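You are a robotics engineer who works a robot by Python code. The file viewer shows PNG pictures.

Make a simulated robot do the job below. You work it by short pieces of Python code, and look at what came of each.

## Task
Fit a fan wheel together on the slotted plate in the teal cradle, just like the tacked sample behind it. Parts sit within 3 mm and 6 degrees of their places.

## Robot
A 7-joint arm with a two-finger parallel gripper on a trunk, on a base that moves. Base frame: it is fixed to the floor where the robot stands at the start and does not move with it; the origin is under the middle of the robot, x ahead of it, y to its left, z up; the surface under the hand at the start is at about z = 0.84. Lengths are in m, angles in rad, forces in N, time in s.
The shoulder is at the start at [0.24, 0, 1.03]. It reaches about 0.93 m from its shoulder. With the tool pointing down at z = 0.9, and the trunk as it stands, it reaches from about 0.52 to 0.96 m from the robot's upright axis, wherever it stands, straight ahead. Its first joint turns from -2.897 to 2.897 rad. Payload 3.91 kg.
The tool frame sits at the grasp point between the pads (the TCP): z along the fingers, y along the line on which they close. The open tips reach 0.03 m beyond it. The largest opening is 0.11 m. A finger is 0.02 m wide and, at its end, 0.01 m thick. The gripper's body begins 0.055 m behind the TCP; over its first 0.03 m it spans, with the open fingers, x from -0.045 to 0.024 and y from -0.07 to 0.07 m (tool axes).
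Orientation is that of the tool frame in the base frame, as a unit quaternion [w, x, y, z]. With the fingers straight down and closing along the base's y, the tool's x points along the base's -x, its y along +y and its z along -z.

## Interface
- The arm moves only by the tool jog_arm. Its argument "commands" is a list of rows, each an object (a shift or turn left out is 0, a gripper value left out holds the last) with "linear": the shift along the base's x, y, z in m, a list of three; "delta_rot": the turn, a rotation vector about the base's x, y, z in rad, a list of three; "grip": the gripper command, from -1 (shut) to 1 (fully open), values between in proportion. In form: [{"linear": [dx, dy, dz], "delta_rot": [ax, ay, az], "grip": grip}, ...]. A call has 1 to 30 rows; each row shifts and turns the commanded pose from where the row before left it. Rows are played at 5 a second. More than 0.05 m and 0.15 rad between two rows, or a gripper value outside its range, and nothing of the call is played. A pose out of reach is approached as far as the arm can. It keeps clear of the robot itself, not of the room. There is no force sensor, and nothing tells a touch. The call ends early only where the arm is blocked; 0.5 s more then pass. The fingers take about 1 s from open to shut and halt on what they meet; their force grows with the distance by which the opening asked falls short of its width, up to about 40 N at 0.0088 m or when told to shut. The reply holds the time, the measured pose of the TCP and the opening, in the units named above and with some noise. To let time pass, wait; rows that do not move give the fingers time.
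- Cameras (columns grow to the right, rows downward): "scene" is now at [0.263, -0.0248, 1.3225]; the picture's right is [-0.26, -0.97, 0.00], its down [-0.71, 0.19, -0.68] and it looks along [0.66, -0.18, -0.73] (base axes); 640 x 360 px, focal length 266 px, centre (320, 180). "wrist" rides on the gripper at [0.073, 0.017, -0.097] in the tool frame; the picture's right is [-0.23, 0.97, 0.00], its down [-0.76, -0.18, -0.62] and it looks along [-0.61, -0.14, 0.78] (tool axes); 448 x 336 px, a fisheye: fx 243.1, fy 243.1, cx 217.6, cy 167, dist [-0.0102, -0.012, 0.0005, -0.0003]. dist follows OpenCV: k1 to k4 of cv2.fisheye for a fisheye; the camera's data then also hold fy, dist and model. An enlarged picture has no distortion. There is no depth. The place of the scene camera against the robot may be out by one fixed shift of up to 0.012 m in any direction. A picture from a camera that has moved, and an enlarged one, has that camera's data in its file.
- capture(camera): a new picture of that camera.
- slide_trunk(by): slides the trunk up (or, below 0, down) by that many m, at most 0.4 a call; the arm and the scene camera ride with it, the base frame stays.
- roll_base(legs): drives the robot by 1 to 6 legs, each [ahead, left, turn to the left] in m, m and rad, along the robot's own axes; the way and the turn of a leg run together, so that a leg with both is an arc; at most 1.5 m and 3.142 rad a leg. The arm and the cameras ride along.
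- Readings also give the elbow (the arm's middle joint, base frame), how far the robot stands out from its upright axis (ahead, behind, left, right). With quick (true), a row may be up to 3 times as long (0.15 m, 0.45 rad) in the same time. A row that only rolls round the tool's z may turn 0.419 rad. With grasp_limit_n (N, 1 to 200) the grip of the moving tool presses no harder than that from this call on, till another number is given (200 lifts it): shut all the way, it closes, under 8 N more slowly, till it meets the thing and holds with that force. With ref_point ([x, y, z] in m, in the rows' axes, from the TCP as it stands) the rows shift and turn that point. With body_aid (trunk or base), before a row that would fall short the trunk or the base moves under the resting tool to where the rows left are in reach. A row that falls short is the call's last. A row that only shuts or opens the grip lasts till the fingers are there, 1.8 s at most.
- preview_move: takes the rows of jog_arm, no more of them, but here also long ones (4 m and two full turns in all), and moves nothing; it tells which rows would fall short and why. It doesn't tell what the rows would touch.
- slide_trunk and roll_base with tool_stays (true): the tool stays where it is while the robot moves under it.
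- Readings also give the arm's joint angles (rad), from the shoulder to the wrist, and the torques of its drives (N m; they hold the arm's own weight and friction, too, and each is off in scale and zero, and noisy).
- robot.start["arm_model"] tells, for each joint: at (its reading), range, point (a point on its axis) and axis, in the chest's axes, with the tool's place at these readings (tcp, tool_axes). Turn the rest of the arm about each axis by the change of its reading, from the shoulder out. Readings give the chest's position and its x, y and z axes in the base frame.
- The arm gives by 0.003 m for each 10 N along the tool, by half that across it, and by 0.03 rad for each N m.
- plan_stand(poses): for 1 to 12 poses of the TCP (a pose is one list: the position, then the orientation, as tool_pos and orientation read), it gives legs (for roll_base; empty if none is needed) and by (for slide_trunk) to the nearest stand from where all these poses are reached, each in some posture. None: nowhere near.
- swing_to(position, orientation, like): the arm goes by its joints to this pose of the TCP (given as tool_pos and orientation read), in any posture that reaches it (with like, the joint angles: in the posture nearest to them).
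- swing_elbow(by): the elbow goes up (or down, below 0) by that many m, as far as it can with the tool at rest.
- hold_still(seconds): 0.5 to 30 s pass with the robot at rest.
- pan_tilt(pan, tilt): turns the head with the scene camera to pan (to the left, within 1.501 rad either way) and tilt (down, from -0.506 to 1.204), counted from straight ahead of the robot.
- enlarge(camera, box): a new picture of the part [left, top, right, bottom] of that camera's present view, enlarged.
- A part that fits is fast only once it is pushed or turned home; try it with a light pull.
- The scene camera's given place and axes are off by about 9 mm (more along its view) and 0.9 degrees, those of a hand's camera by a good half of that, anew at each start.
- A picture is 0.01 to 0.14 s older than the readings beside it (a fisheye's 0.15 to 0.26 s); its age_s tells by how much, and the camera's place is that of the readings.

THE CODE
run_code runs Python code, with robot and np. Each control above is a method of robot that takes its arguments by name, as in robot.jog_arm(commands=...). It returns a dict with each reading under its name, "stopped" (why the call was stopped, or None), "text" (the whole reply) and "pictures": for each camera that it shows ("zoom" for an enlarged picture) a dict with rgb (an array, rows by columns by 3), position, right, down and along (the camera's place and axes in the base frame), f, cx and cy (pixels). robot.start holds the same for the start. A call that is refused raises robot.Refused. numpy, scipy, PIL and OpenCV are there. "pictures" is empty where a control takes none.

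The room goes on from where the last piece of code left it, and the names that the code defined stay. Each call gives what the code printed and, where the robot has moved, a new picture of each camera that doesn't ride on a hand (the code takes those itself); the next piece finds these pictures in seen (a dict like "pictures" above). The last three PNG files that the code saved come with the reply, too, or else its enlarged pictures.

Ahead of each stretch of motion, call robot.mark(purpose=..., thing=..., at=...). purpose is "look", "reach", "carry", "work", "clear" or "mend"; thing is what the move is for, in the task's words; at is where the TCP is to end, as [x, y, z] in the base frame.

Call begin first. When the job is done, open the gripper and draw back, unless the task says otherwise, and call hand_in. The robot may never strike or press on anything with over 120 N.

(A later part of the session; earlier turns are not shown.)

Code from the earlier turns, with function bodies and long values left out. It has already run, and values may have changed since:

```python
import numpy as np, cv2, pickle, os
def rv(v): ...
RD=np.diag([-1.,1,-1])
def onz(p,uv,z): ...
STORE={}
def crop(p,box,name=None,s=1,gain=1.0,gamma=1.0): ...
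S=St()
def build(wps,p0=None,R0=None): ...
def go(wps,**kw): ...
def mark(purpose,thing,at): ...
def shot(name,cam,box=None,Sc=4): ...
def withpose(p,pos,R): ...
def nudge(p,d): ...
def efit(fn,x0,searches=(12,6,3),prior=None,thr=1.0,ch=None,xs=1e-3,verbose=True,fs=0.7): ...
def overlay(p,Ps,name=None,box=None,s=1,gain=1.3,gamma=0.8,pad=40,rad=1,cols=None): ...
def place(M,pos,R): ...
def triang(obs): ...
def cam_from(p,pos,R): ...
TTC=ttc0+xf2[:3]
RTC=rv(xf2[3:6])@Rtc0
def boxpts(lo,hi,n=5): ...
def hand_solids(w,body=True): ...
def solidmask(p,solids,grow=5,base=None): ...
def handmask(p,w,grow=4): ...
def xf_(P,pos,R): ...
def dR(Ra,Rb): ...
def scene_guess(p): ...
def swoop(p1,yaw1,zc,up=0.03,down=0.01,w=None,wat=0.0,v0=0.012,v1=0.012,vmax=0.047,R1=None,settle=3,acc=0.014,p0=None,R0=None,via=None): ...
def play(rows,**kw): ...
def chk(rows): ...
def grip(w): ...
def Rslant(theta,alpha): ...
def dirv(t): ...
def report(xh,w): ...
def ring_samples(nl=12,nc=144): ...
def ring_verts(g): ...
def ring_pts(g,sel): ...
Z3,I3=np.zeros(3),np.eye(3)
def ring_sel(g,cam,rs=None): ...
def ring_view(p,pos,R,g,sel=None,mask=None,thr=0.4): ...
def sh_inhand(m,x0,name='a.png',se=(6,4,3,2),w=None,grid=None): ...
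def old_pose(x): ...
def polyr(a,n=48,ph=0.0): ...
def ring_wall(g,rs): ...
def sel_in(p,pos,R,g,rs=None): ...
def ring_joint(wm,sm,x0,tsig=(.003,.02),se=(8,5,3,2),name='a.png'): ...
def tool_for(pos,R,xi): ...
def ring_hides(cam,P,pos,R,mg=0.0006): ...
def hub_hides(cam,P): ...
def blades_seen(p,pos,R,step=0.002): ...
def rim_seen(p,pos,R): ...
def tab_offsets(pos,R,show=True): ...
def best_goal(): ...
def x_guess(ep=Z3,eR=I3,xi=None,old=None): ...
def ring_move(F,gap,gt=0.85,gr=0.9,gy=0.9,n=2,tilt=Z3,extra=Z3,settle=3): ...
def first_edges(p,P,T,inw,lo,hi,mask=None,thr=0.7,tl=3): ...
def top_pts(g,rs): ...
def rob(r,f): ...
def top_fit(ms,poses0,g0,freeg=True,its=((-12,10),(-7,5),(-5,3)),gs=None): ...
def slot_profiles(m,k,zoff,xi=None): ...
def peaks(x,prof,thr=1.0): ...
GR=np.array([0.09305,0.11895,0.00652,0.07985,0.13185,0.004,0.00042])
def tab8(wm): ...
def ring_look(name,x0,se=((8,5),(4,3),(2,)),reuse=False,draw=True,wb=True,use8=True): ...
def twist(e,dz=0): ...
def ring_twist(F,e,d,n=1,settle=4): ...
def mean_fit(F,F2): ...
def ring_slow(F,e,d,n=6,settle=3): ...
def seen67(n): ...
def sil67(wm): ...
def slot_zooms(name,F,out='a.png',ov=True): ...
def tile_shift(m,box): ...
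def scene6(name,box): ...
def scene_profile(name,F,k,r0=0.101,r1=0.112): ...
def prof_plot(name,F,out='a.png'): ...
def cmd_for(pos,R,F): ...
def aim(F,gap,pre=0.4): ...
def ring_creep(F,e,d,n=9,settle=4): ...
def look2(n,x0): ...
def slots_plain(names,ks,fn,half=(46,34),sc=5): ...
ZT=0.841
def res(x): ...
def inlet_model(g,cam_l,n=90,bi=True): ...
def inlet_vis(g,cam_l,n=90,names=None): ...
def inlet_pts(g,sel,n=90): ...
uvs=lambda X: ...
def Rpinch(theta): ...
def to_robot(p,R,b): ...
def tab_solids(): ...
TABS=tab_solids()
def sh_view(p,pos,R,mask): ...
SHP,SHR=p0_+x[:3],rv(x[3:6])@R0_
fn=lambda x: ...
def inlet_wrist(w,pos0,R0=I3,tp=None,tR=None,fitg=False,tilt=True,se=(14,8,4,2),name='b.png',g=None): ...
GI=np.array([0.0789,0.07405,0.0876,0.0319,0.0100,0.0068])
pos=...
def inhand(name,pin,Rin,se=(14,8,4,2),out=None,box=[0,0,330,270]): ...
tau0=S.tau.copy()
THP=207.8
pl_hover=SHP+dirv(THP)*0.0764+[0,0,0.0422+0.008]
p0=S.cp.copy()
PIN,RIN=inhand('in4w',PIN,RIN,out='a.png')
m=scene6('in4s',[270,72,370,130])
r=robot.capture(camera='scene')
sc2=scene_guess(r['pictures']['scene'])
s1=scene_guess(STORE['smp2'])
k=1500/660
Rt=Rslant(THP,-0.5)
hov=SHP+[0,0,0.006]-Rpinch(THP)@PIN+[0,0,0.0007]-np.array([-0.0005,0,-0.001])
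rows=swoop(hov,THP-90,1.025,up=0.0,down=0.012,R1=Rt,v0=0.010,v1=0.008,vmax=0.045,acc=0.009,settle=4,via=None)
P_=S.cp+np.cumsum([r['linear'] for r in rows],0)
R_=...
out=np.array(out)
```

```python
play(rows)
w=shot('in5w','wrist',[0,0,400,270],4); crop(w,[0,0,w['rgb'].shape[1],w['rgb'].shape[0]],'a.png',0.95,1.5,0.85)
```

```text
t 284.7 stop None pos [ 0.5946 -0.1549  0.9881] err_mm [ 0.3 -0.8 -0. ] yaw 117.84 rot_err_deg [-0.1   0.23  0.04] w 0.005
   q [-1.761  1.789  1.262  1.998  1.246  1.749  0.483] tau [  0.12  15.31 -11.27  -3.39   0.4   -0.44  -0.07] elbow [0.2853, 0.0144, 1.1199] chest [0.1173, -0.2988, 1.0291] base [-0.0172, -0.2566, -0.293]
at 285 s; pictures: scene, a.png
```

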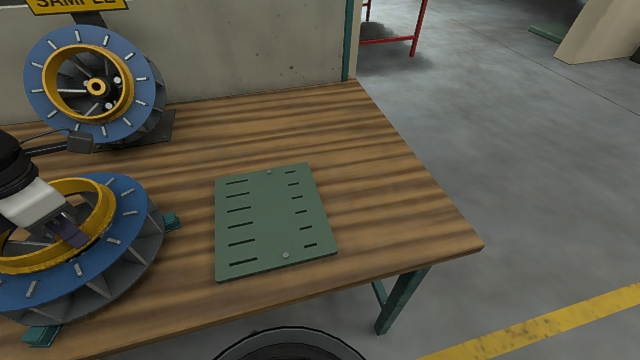

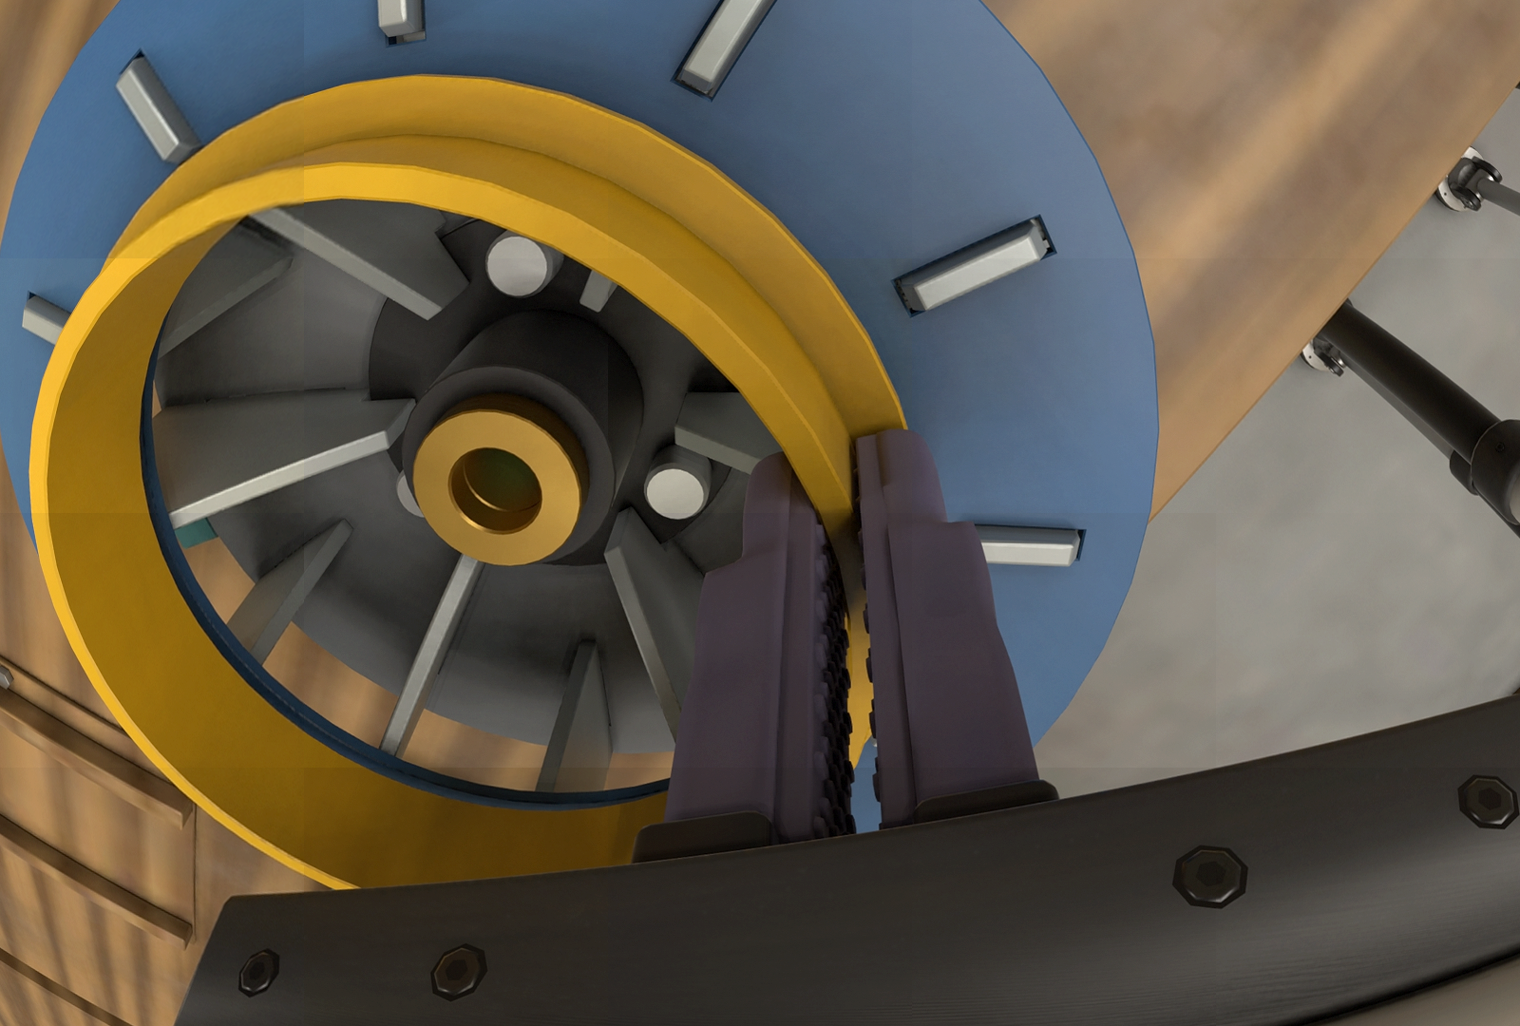

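```python
def yellow(p,grow=4):
    a=cv2.GaussianBlur(p['rgb'],(0,0),1.0); h=cv2.cvtColor(a,cv2.COLOR_RGB2HSV); m=((h[...,0]>15)&(h[...,0]<32)&(h[...,1]>175)).astype(np.uint8)
    return cv2.dilate(m,np.ones((2*grow+1,)*2,np.uint8))>0
def inlet_occl(cam,P,pos,R,g=None,mg=0.0008):
    ro,ri,rf,h,z1,z0=GI; c=R.T@(cam-pos); L=(P-pos)@R; D=c-L; D/=np.linalg.norm(D,axis=1)[:,None]
    t=np.linspace(0.0,0.2,500); Q=L[:,None]+D[:,None]*t[None,:,None]; r=np.hypot(Q[...,0],Q[...,1]); z=Q[...,2]
    return (((r>ri-mg)&(r<ro+mg)&(z>-mg)&(z<h+mg))|((r>ri-mg)&(r<rf+mg)&(z>z0-mg)&(z<z1+mg))).any(1)
def pair_look(name,tp0=None,tR0=None,reuse=False,scene=True,out=True):
    global PIN,RIN
    w=STORE[name+'w'] if reuse else shot(name+'w','wrist',[0,0,400,270],4)
    pos,R,g=inlet_wrist(w,RD@PIN,RD@RIN,tp=np.zeros(3),tR=RD,se=(10,6,3,2),name=None); PIN,RIN=RD.T@pos,RD.T@R
    tp0=S.pos.copy() if tp0 is None else tp0; tR0=S.R.copy() if tR0 is None else tR0
    hm=handmask(withpose(w,TTC,RTC),S.w,6)
    if scene:
        sm=scene_guess(STORE[name+'s'] if reuse and name+'s' in STORE else scene6(name+'s',[0,165,175,325]))
    x=np.zeros(12)
    for se in ((30,18,10),(6,3,2)):
        tp,tR=tp0+x[:3],rv(x[3:6])@tR0; wq=cam_from(w,tp,tR); ip,iR=tp+tR@PIN,tR@RIN
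        def vis(cam):
            sel=sel_in(cam,SHP,SHR,GR); P=place(ring_pts(GR,sel),SHP,SHR)[0]; k=~inlet_occl(cam['position'],P,ip,iR); return sel[0][k],sel[1][k]
        sw=vis(wq); mw=hm&solidmask(wq,TABS,4)
        if scene:
            s_=nudge(sm,x[6:]); ss_=vis(s_); hmS=solidmask(s_,[xf_(P,tp,tR) for P in hand_solids(S.w)+[boxpts([-.05,-.075,-.3],[.035,.075,-.055])]],6); mS=hmS&solidmask(s_,TABS,3)
            si=inlet_vis(GI,iR.T@(s_['position']-ip),120)
        def fn(x):
            tp,tR=tp0+x[:3],rv(x[3:6])@tR0; o=[ring_view(cam_from(w,tp,tR),SHP,SHR,GR,sw,mw)]; o[0][4]['ch']=(-0.6,0.1,1.0)
            if scene:
                s_=nudge(sm,x[6:]); o+=[ring_view(s_,SHP,SHR,GR,ss_,mS),(s_,)+place(inlet_pts(GI,si,120),tp+tR@PIN,tR@RIN)+(dict(mask=hmS,ch=(0.6,0.6,-0.4),thr=0.6),)]; o[1][4]['ch']=(-0.6,0.1,1.0)
            return o
        x=efit(fn,x,se,prior=lambda x:x/np.r_[[.005]*3,[.01]*3,[.002]*3,[.003]*3],verbose=se[-1]==2)
    tp,tR=tp0+x[:3],rv(x[3:6])@tR0; ip,iR=tp+tR@PIN,tR@RIN; S.tp,S.tR=tp,tR
    tilt=np.cross(SHR[:,2],iR[:,2]); print('in tool',(PIN*1e3).round(2),'| tool err vs cmd',((tp-S.cp)*1e3).round(2),dR(tR,S.cR).round(2),'scene',(x[6:9]*1e3).round(1),np.degrees(x[9:]).round(2))
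    print('inlet bottom vs bore top mm',((ip-SHP)*1e3).round(2),'tilt deg',np.degrees(tilt[:2]).round(2),'sd',(efit.sd[:3]*1e3).round(2))
    if out:
        M=fn(x); wq=M[0][0]; overlay(wq,[M[0][1][efit.E[0][2]],place(inlet_pts(GI,inlet_vis(GI,iR.T@(wq['position']-ip),180),180),ip,iR)[0]],'a.png',[0,0,1350,1050],1.1,1.4,0.85,rad=1.3)
        if scene: overlay(M[1][0],[M[1][1][efit.E[1][2]],M[2][1][efit.E[2][2]]],'b.png',[0,0,1050,960],1.3,1.4,0.85,rad=1.2)
    return ip,iR,tilt
ip,iR,tilt=pair_look('in5',reuse=True)
ip_w,_,_=pair_look('in5',S.tp,S.tR,reuse=True,scene=False,out=False)
```

```text
fit n [424] of [648] med px [0.35]
fit n [411] of [648] med px [0.31]
code145:11: RuntimeWarning: Mean of empty slice.
  ref=img[y0:y0+h,x0:x0+w].astype(float); img[y0:y0+h,x0:x0+w]=np.clip(t*ref.mean((0,1))/t.mean((0,1)),0,255).astype(np.uint8)
numpy/_core/_methods.py:136: RuntimeWarning: invalid value encountered in divide
  ret = um.true_divide(
Traceback (most recent call last):
  File "code182", line 38, in <module>
    ip,iR,tilt=pair_look('in5',reuse=True)
               ~~~~~~~~~^^^^^^^^^^^^^^^^^^
  File "code182", line 15, in pair_look
    sm=scene_guess(STORE[name+'s'] if reuse and name+'s' in STORE else scene6(name+'s',[0,165,175,325]))
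                                                                       ~~~~~~^^^^^^^^^^^^^^^^^^^^^^^^^^
  File "code145", line 11, in scene6
    ref=img[y0:y0+h,x0:x0+w].astype(float); img[y0:y0+h,x0:x0+w]=np.clip(t*ref.mean((0,1))/t.mean((0,1)),0,255).astype(np.uint8)
                                            ~~~^^^^^^^^^^^^^^^^^
ValueError: could not broadcast input array from shape (318,0,3) into shape (318,528,3)
at 285 s; pictures: 3198_zoom.png
```

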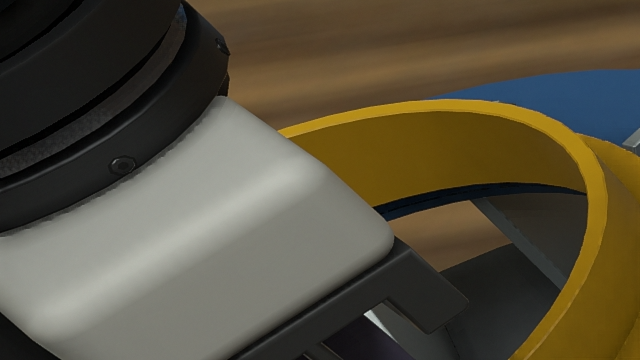

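```python
_s6=scene6
def scene6(name,box):
    b=list(box)
    if b[0]<3: b[2]+=3-b[0]; b[0]=3
    return _s6(name,b)
ip,iR,tilt=pair_look('in5',reuse=True); tpj,tRj=S.tp.copy(),S.tR.copy()
ip_w,_,_=pair_look('in5',S.tp,S.tR,reuse=True,scene=False,out=False)
```

```text
fit n [424] of [648] med px [0.34]
fit n [411] of [648] med px [0.31]
fit n [75, 147, 240] of [227, 333, 474] med px [0.57, 0.31, 0.31]
in tool [ -0.15 -76.06  43.16] | tool err vs cmd [ 0.36 -0.87 -0.43] [-0.19  0.16  0.35] scene [-0.5  1.2  0.6] [0.09 0.05 0.07]
inlet bottom vs bore top mm [ 0.8  -0.41  7.41] tilt deg [-0.17 -0.02] sd [0.05 0.08 0.06]
fit n [424] of [648] med px [0.34]
fit n [411] of [648] med px [0.31]
fit n [75] of [227] med px [0.12]
in tool [ -0.15 -76.06  43.16] | tool err vs cmd [ 0.82 -0.7   0.57] [-0.05  0.44  0.15] scene [0. 0. 0.] [0. 0. 0.]
inlet bottom vs bore top mm [ 1.17 -0.36  8.17] tilt deg [-0.03  0.26] sd [0.09 0.11 0.14]
at 285 s; pictures: a.png, b.png
```

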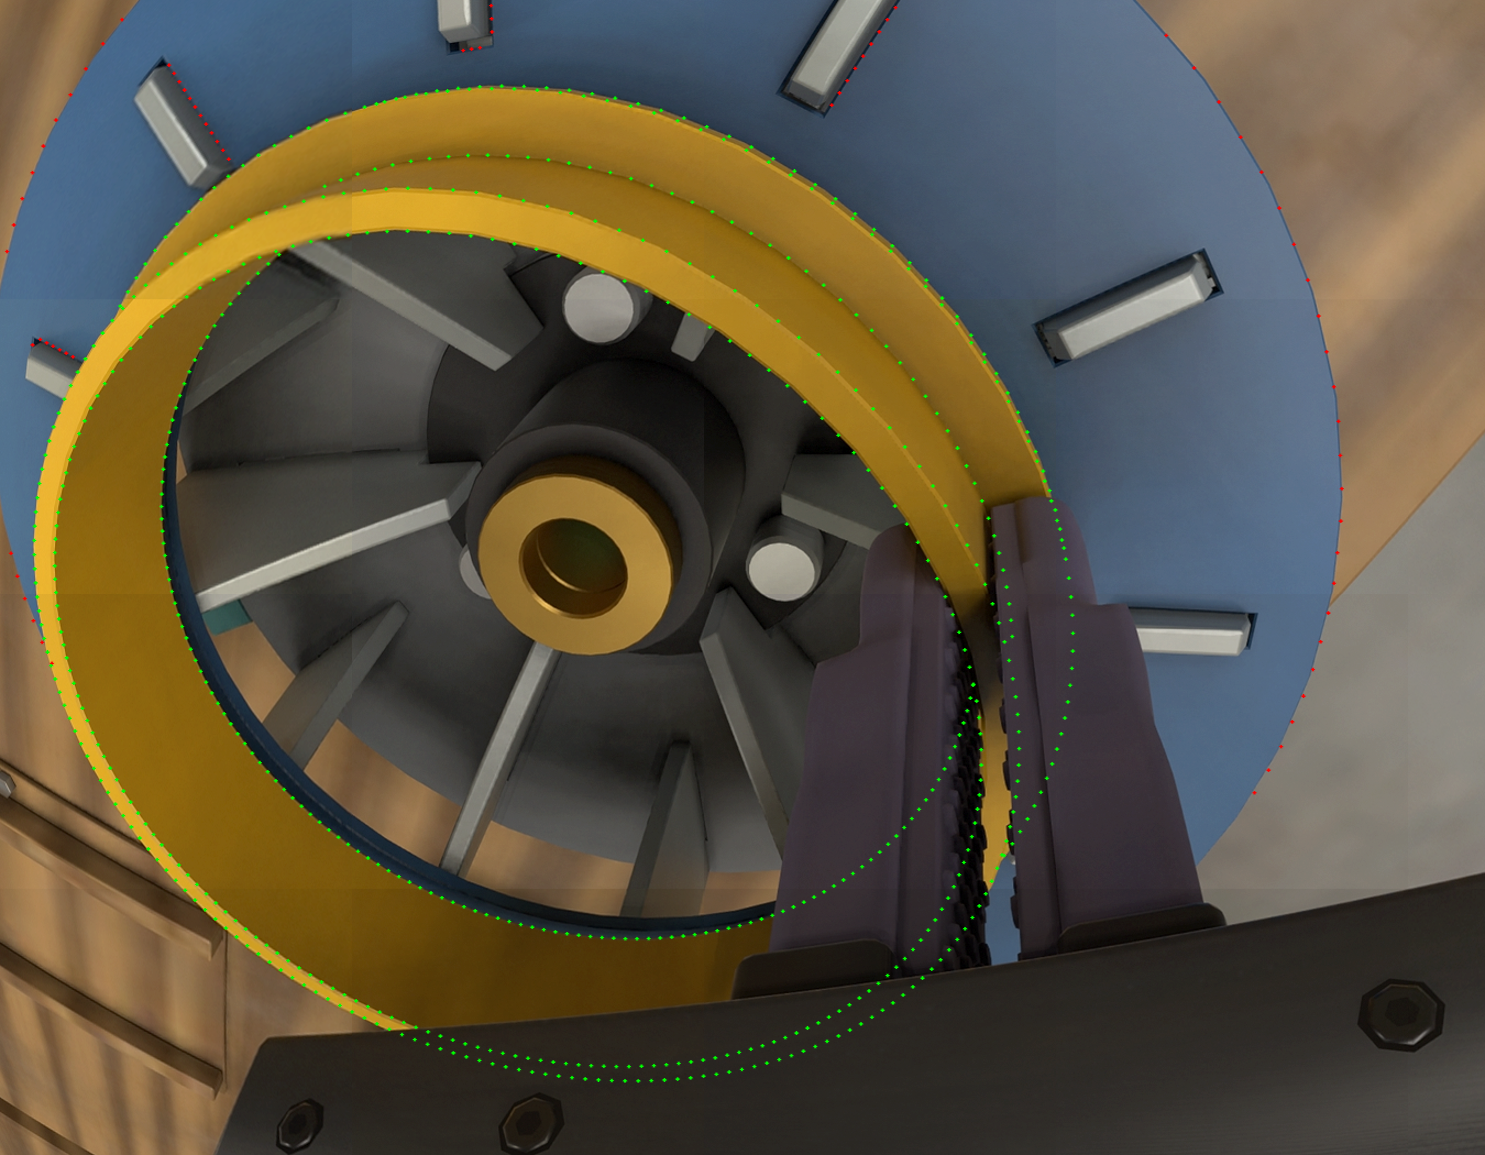

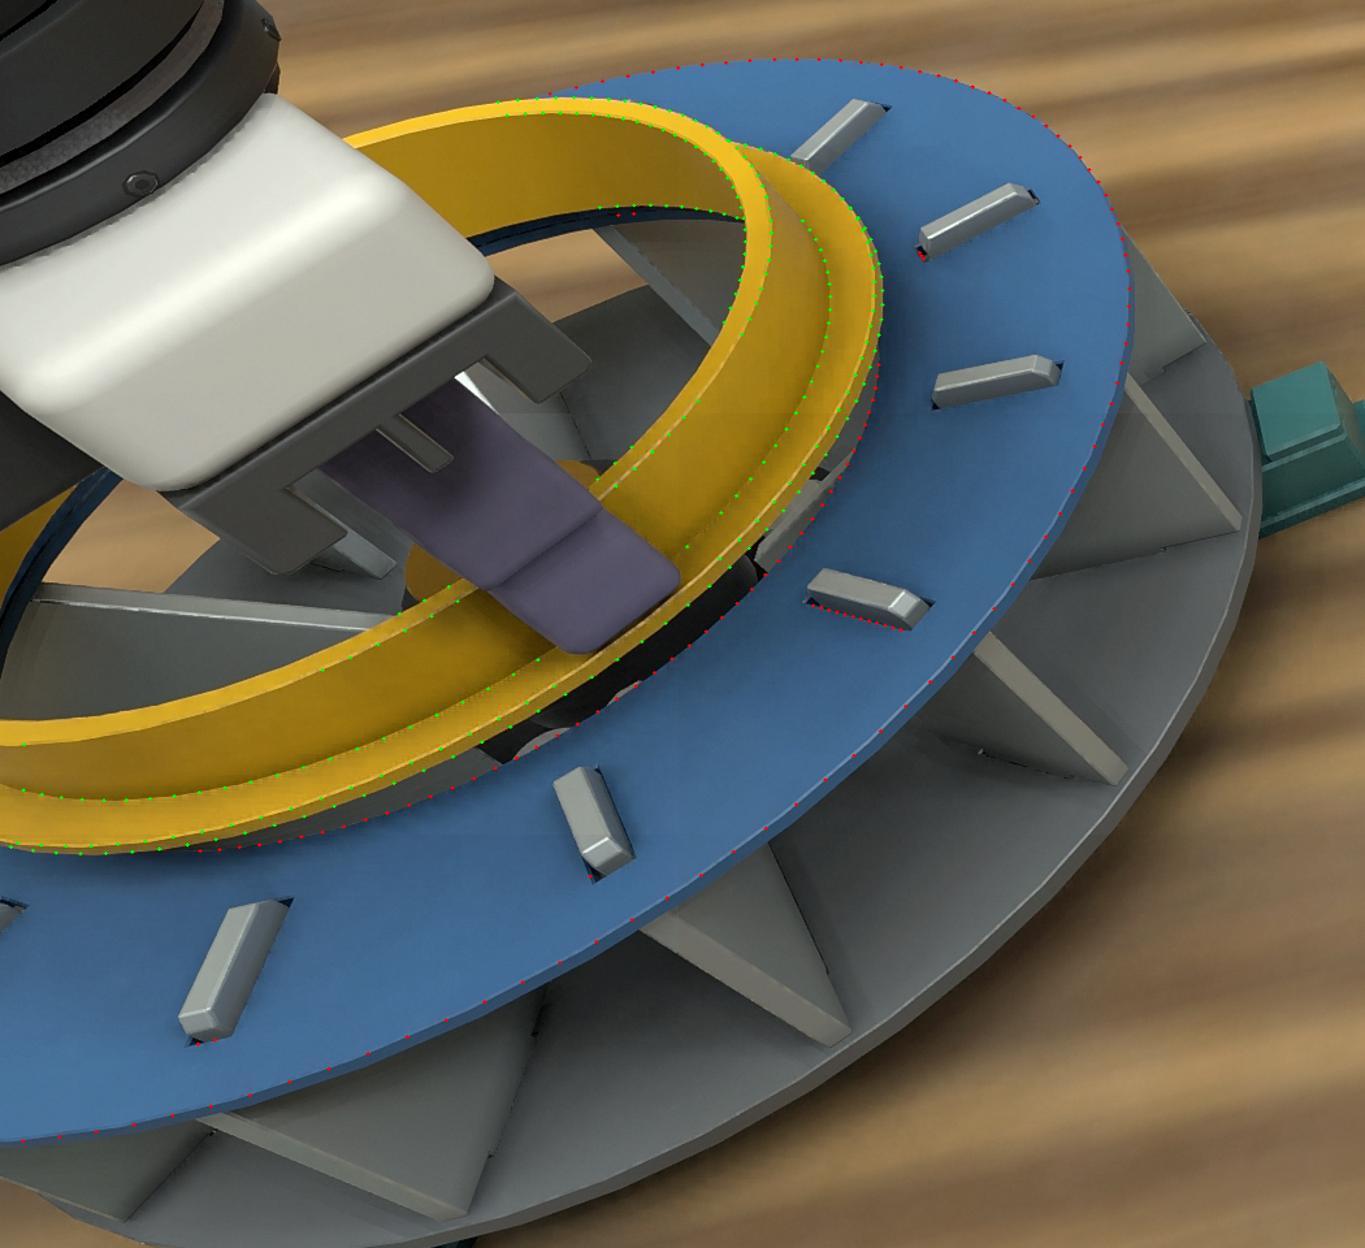

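```python
def step(d,fr=(0.2,0.5,0.78,0.93,1.0),lead=1.5,settle=3,e=Z3):
    global tpj,tRj
    p0,R0=S.cp.copy(),S.cR.copy(); d=np.array(d,float)
    go([dict(p=p0+d*[min(1,f*lead),min(1,f*lead),f],R=rv(e*min(1,f*lead))@R0,n=1) for f in fr]+[dict(n=settle)])
    tpj=tpj+d; tRj=rv(e)@tRj
step([-0.0009,0.0004,-0.0062])
ip,iR,tilt=pair_look('in6',tpj,tRj); tpj,tRj=S.tp.copy(),S.tR.copy()
ip_w,_,_=pair_look('in6',S.tp,S.tR,reuse=True,scene=False,out=False)
```

```text
t 286.4 stop None pos [ 0.5934 -0.1549  0.9824] err_mm [-0.  -1.2  0.5] yaw 117.84 rot_err_deg [-0.1   0.23  0.04] w 0.005
   q [-1.765  1.78   1.272  2.007  1.255  1.742  0.483] tau [  0.14  16.13 -11.4   -3.41   0.34  -0.38  -0.02] elbow [0.2824, 0.0154, 1.1142] chest [0.1173, -0.2988, 1.0291] base [-0.0172, -0.2566, -0.293]
fit n [424] of [648] med px [0.35]
fit n [407] of [648] med px [0.33]
fit n [53, 112, 229] of [237, 289, 475] med px [0.22, 0.16, 0.29]
in tool [ -0.18 -76.09  43.17] | tool err vs cmd [ 0.63 -0.8  -0.33] [-0.21  0.25  0.31] scene [-0.9  1.2  0.7] [0.08 0.09 0.09]
inlet bottom vs bore top mm [0.13 0.04 1.18] tilt deg [-0.15  0.07] sd [0.05 0.07 0.06]
fit n [424] of [648] med px [0.35]
fit n [407] of [648] med px [0.33]
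fit n [52] of [235] med px [0.09]
in tool [ -0.18 -76.09  43.17] | tool err vs cmd [ 0.91 -0.75  0.04] [-0.13  0.44  0.18] scene [0. 0. 0.] [0. 0. 0.]
inlet bottom vs bore top mm [0.35 0.01 1.39] tilt deg [-0.06  0.26] sd [0.14 0.13 0.18]
at 286 s; pictures: scene, a.png, b.png
```

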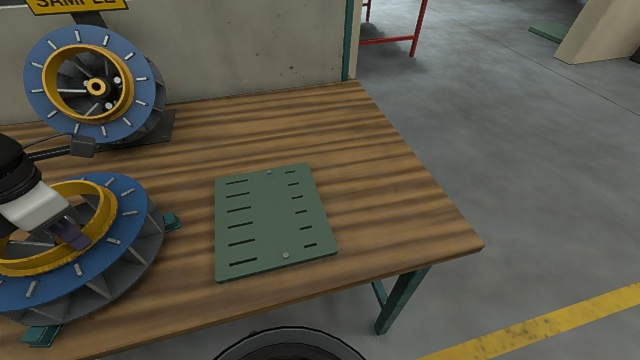

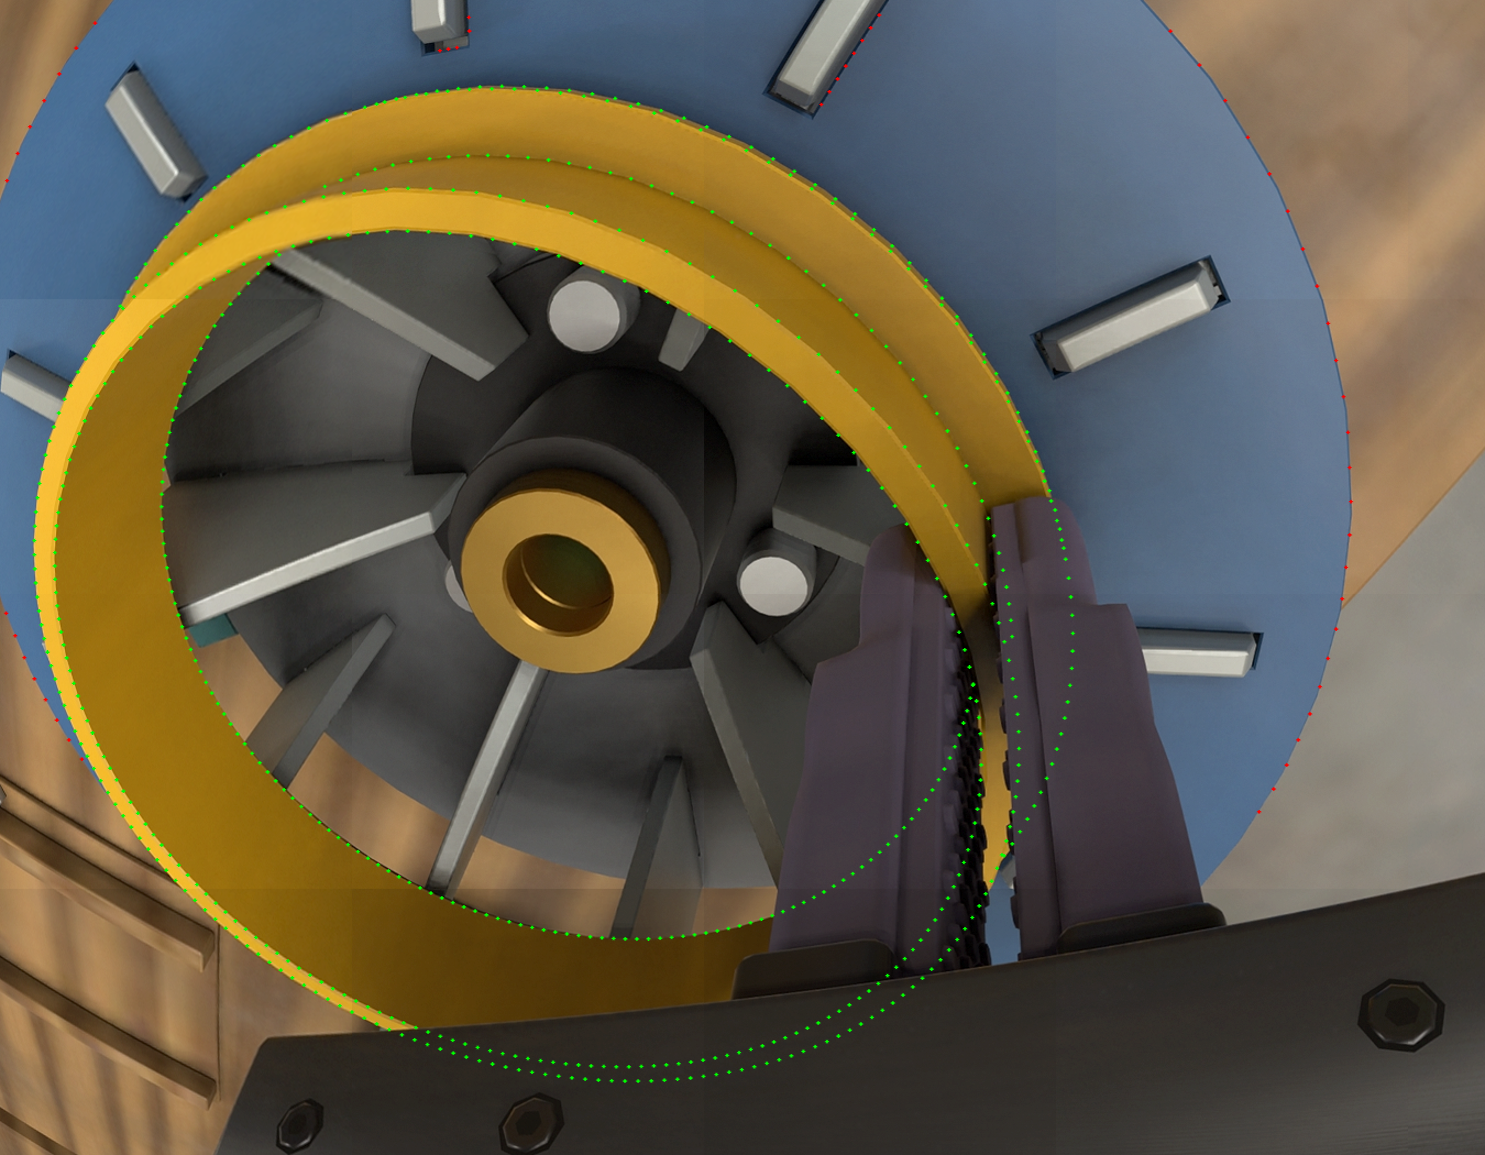

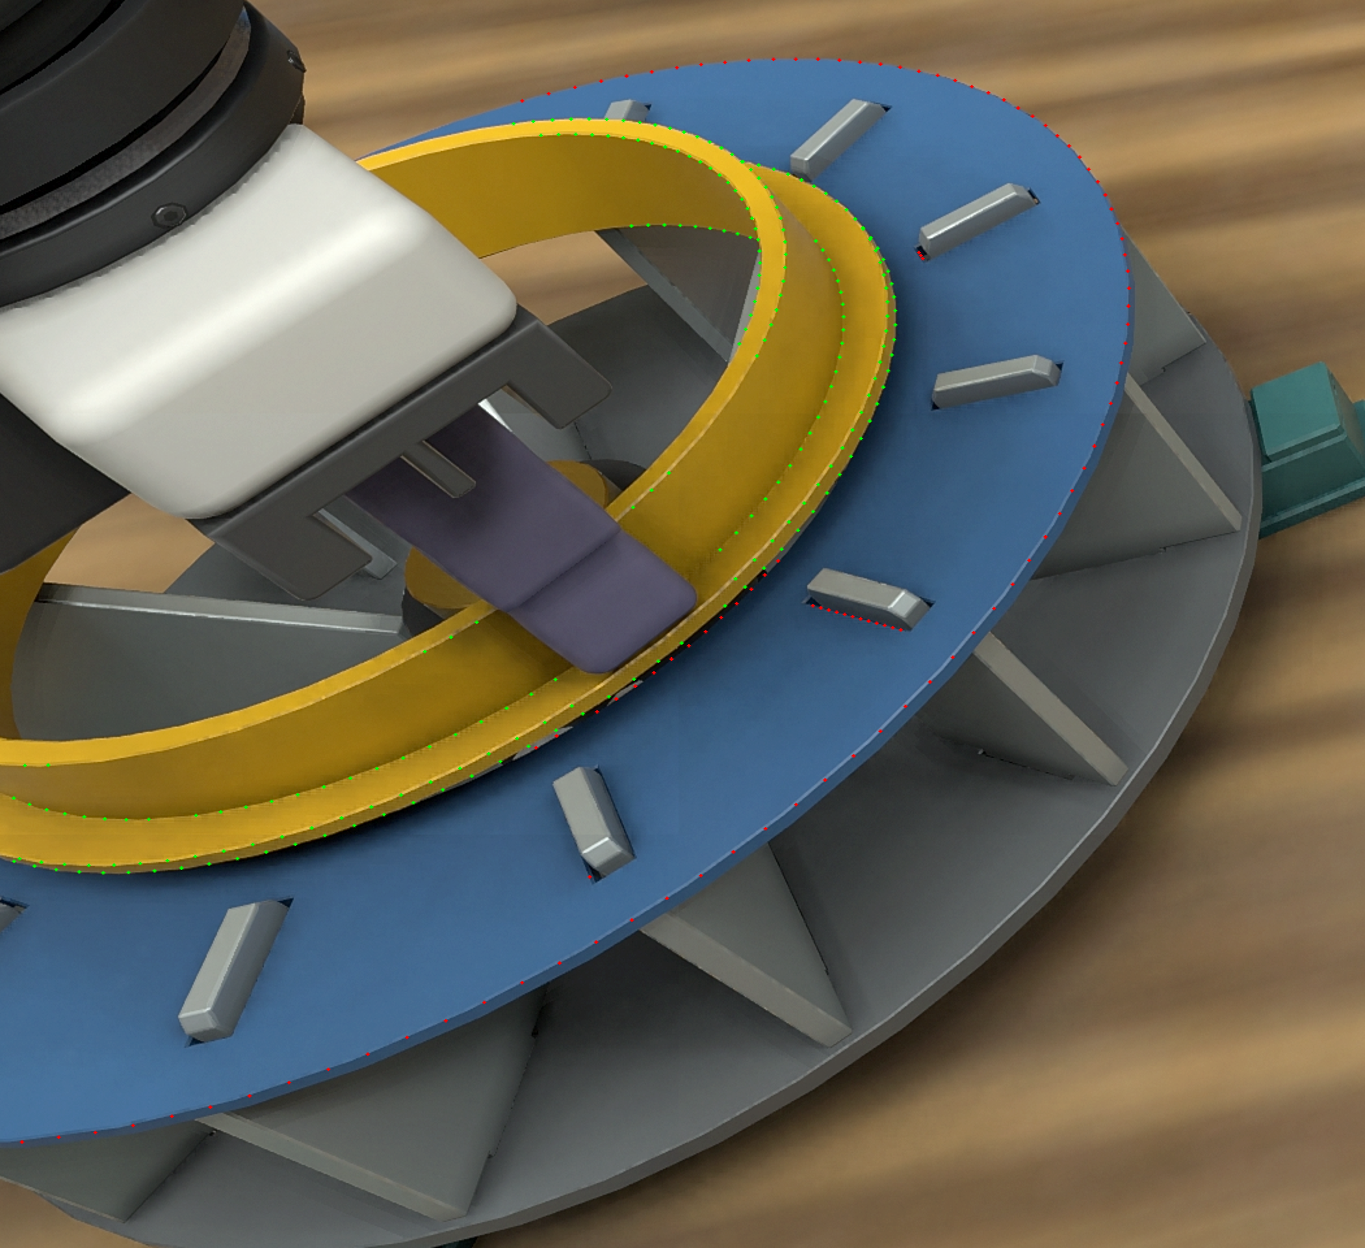

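```python
tau1=S.tau.copy()
step([-0.0002,0.0,-0.0098],fr=(0.1,0.26,0.46,0.68,0.87,1.0)); tpj[2]+=0.0015
ip,iR,tilt=pair_look('in7',tpj,tRj); tpj,tRj=S.tp.copy(),S.tR.copy(); print(S.tau-tau1)
```

```text
t 288.3 stop None pos [ 0.5912 -0.1554  0.974 ] err_mm [-2.  -1.7  1.9] yaw 117.9 rot_err_deg [-0.02 -0.09  0.1 ] w 0.005
   q [-1.77   1.77   1.285  2.023  1.271  1.73   0.478] tau [ 0.13 14.71 -9.51 -2.79  0.08 -0.41 -0.03] elbow [0.2804, 0.0146, 1.1107] chest [0.117, -0.2988, 1.0292] base [-0.0172, -0.2566, -0.293]
fit n [425] of [648] med px [0.39]
fit n [412] of [648] med px [0.35]
fit n [82, 102, 230] of [273, 299, 474] med px [0.23, 0.15, 0.29]
in tool [ -0.17 -76.17  43.11] | tool err vs cmd [-0.44 -1.06  1.69] [-0.01  0.13  0.21] scene [-1.3  1.6  0.9] [0.08 0.12 0.13]
inlet bottom vs bore top mm [-0.91 -0.15 -6.27] tilt deg [ 0.12 -0.16] sd [0.05 0.06 0.06]
[-0.01 -1.42  1.89  0.62 -0.26 -0.03 -0.01]
at 288 s; pictures: scene, a.png, b.png
```

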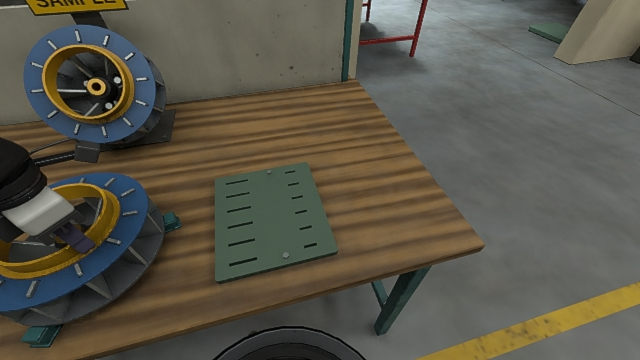

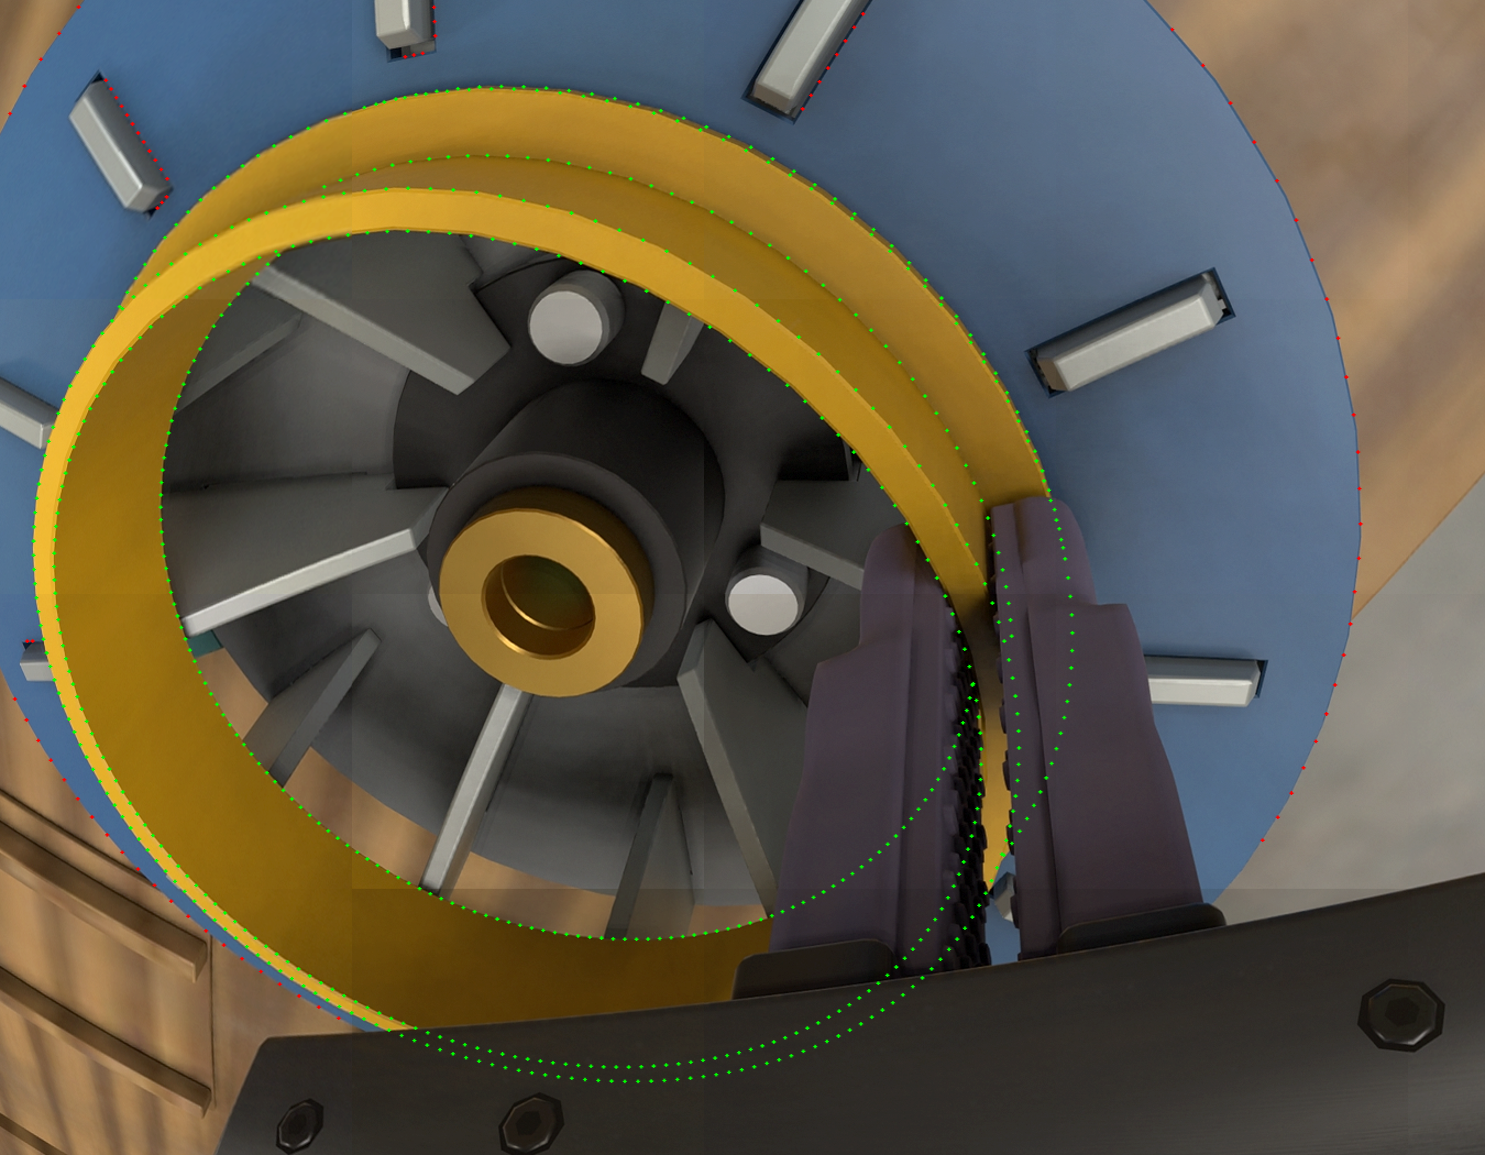

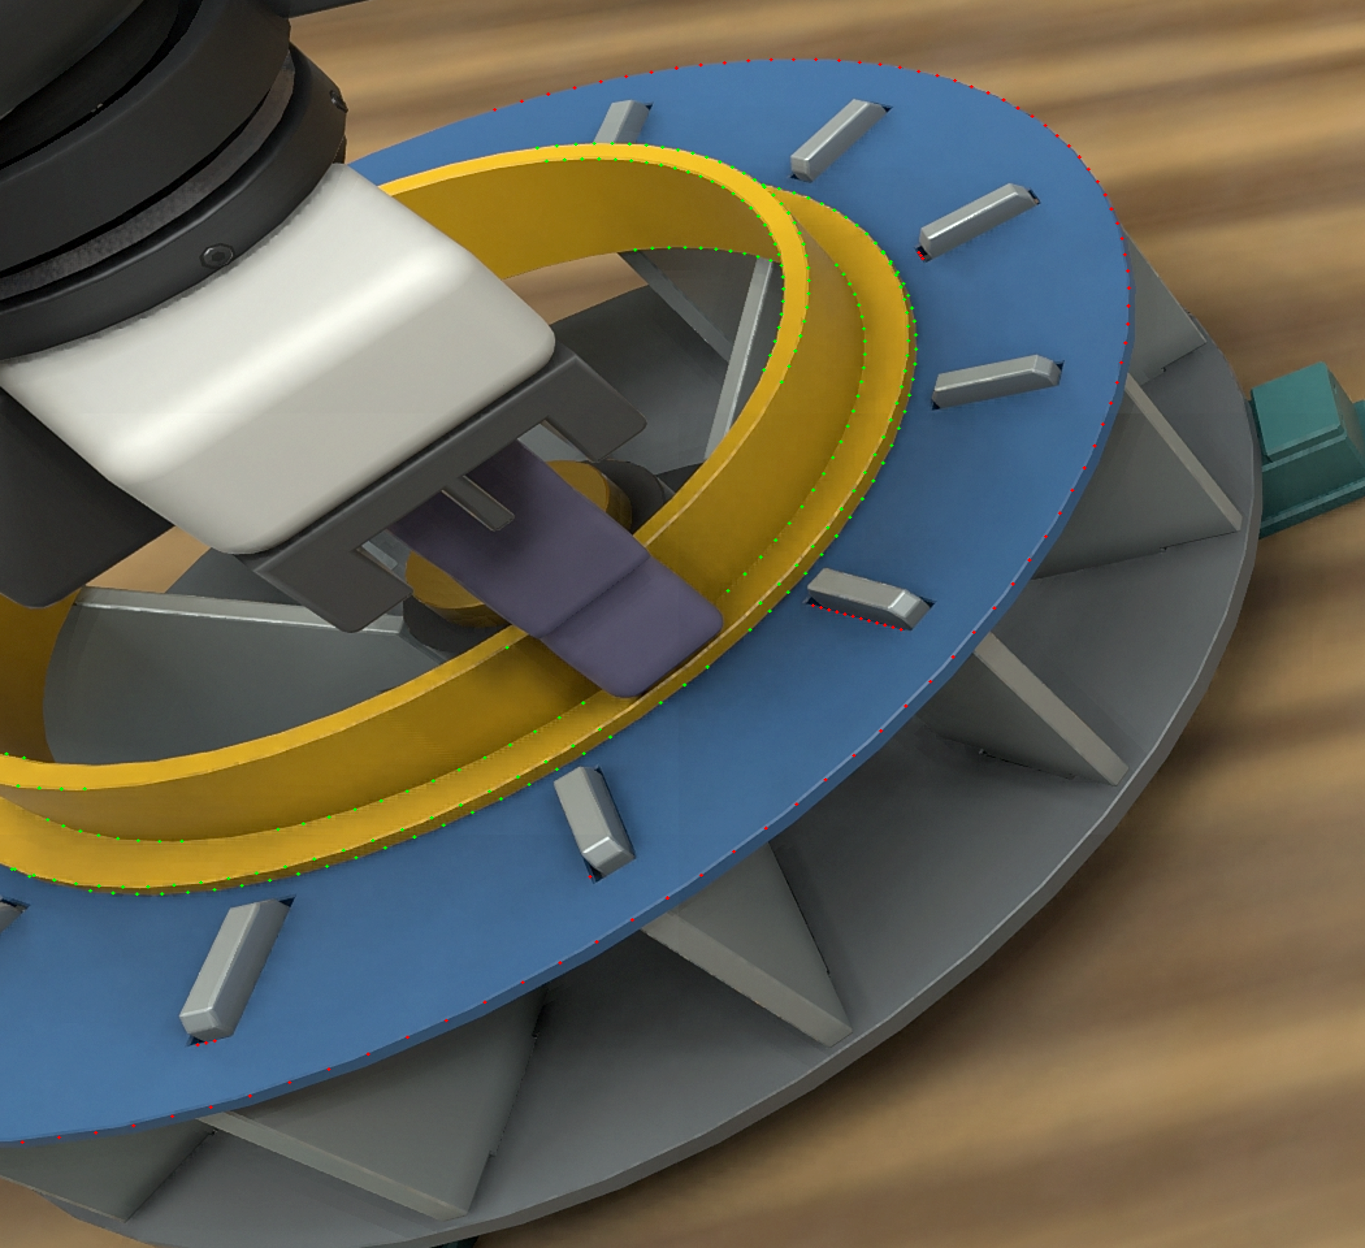

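```python
p0=S.cp.copy(); pE=np.array([0.575,-0.225,1.11])
rows=grip(0.022)
wps=[dict(p=p0+[0,0,z],n=1) for z in (0.006,0.02,0.042)]
b=p0+[0,0,0.042]; c=b+[0,0,0.06]
for t in (0.26,0.54,0.78,0.93,1.0):
    wps.append(dict(p=(1-t)**2*b+2*t*(1-t)*c+t*t*pE,n=1,w=0.08))
r2,_,_=build(wps); rows+=r2+[{'linear':[0,0,0]}]*3
if chk(rows):
    mark('clear','yellow inlet ring',pE); play(rows)
    w=shot('finw','wrist',[0,0,400,270],4); crop(w,[0,0,w['rgb'].shape[1],w['rgb'].shape[0]],'a.png',0.95,1.5,0.85)
    m=scene6('fins',[3,160,190,345]); crop(m,[0,0,m['rgb'].shape[1],m['rgb'].shape[0]],'b.png',1.2,1.4,0.85)
    m=scene6('finsm',[15,15,180,160]); crop(m,[0,0,m['rgb'].shape[1],m['rgb'].shape[0]],'c.png',1.3,1.4,0.85)
```

```text
12 rows: every row is in reach
t 291.7 stop None pos [ 0.5734 -0.227   1.1104] err_mm [-1.6 -2.   0.4] yaw 117.99 rot_err_deg [0.35 0.09 0.2 ] w 0.0805
   q [-1.649  1.953  1.026  1.92   1.005  1.902  0.312] tau [-0.01 12.39 -7.06 -4.19 -0.15 -0.11 -0.05] elbow [0.3123, -0.017, 1.1825] chest [0.1154, -0.2986, 1.0298] base [-0.0172, -0.2566, -0.293]
at 292 s; pictures: scene, a.png, b.png, c.png
```

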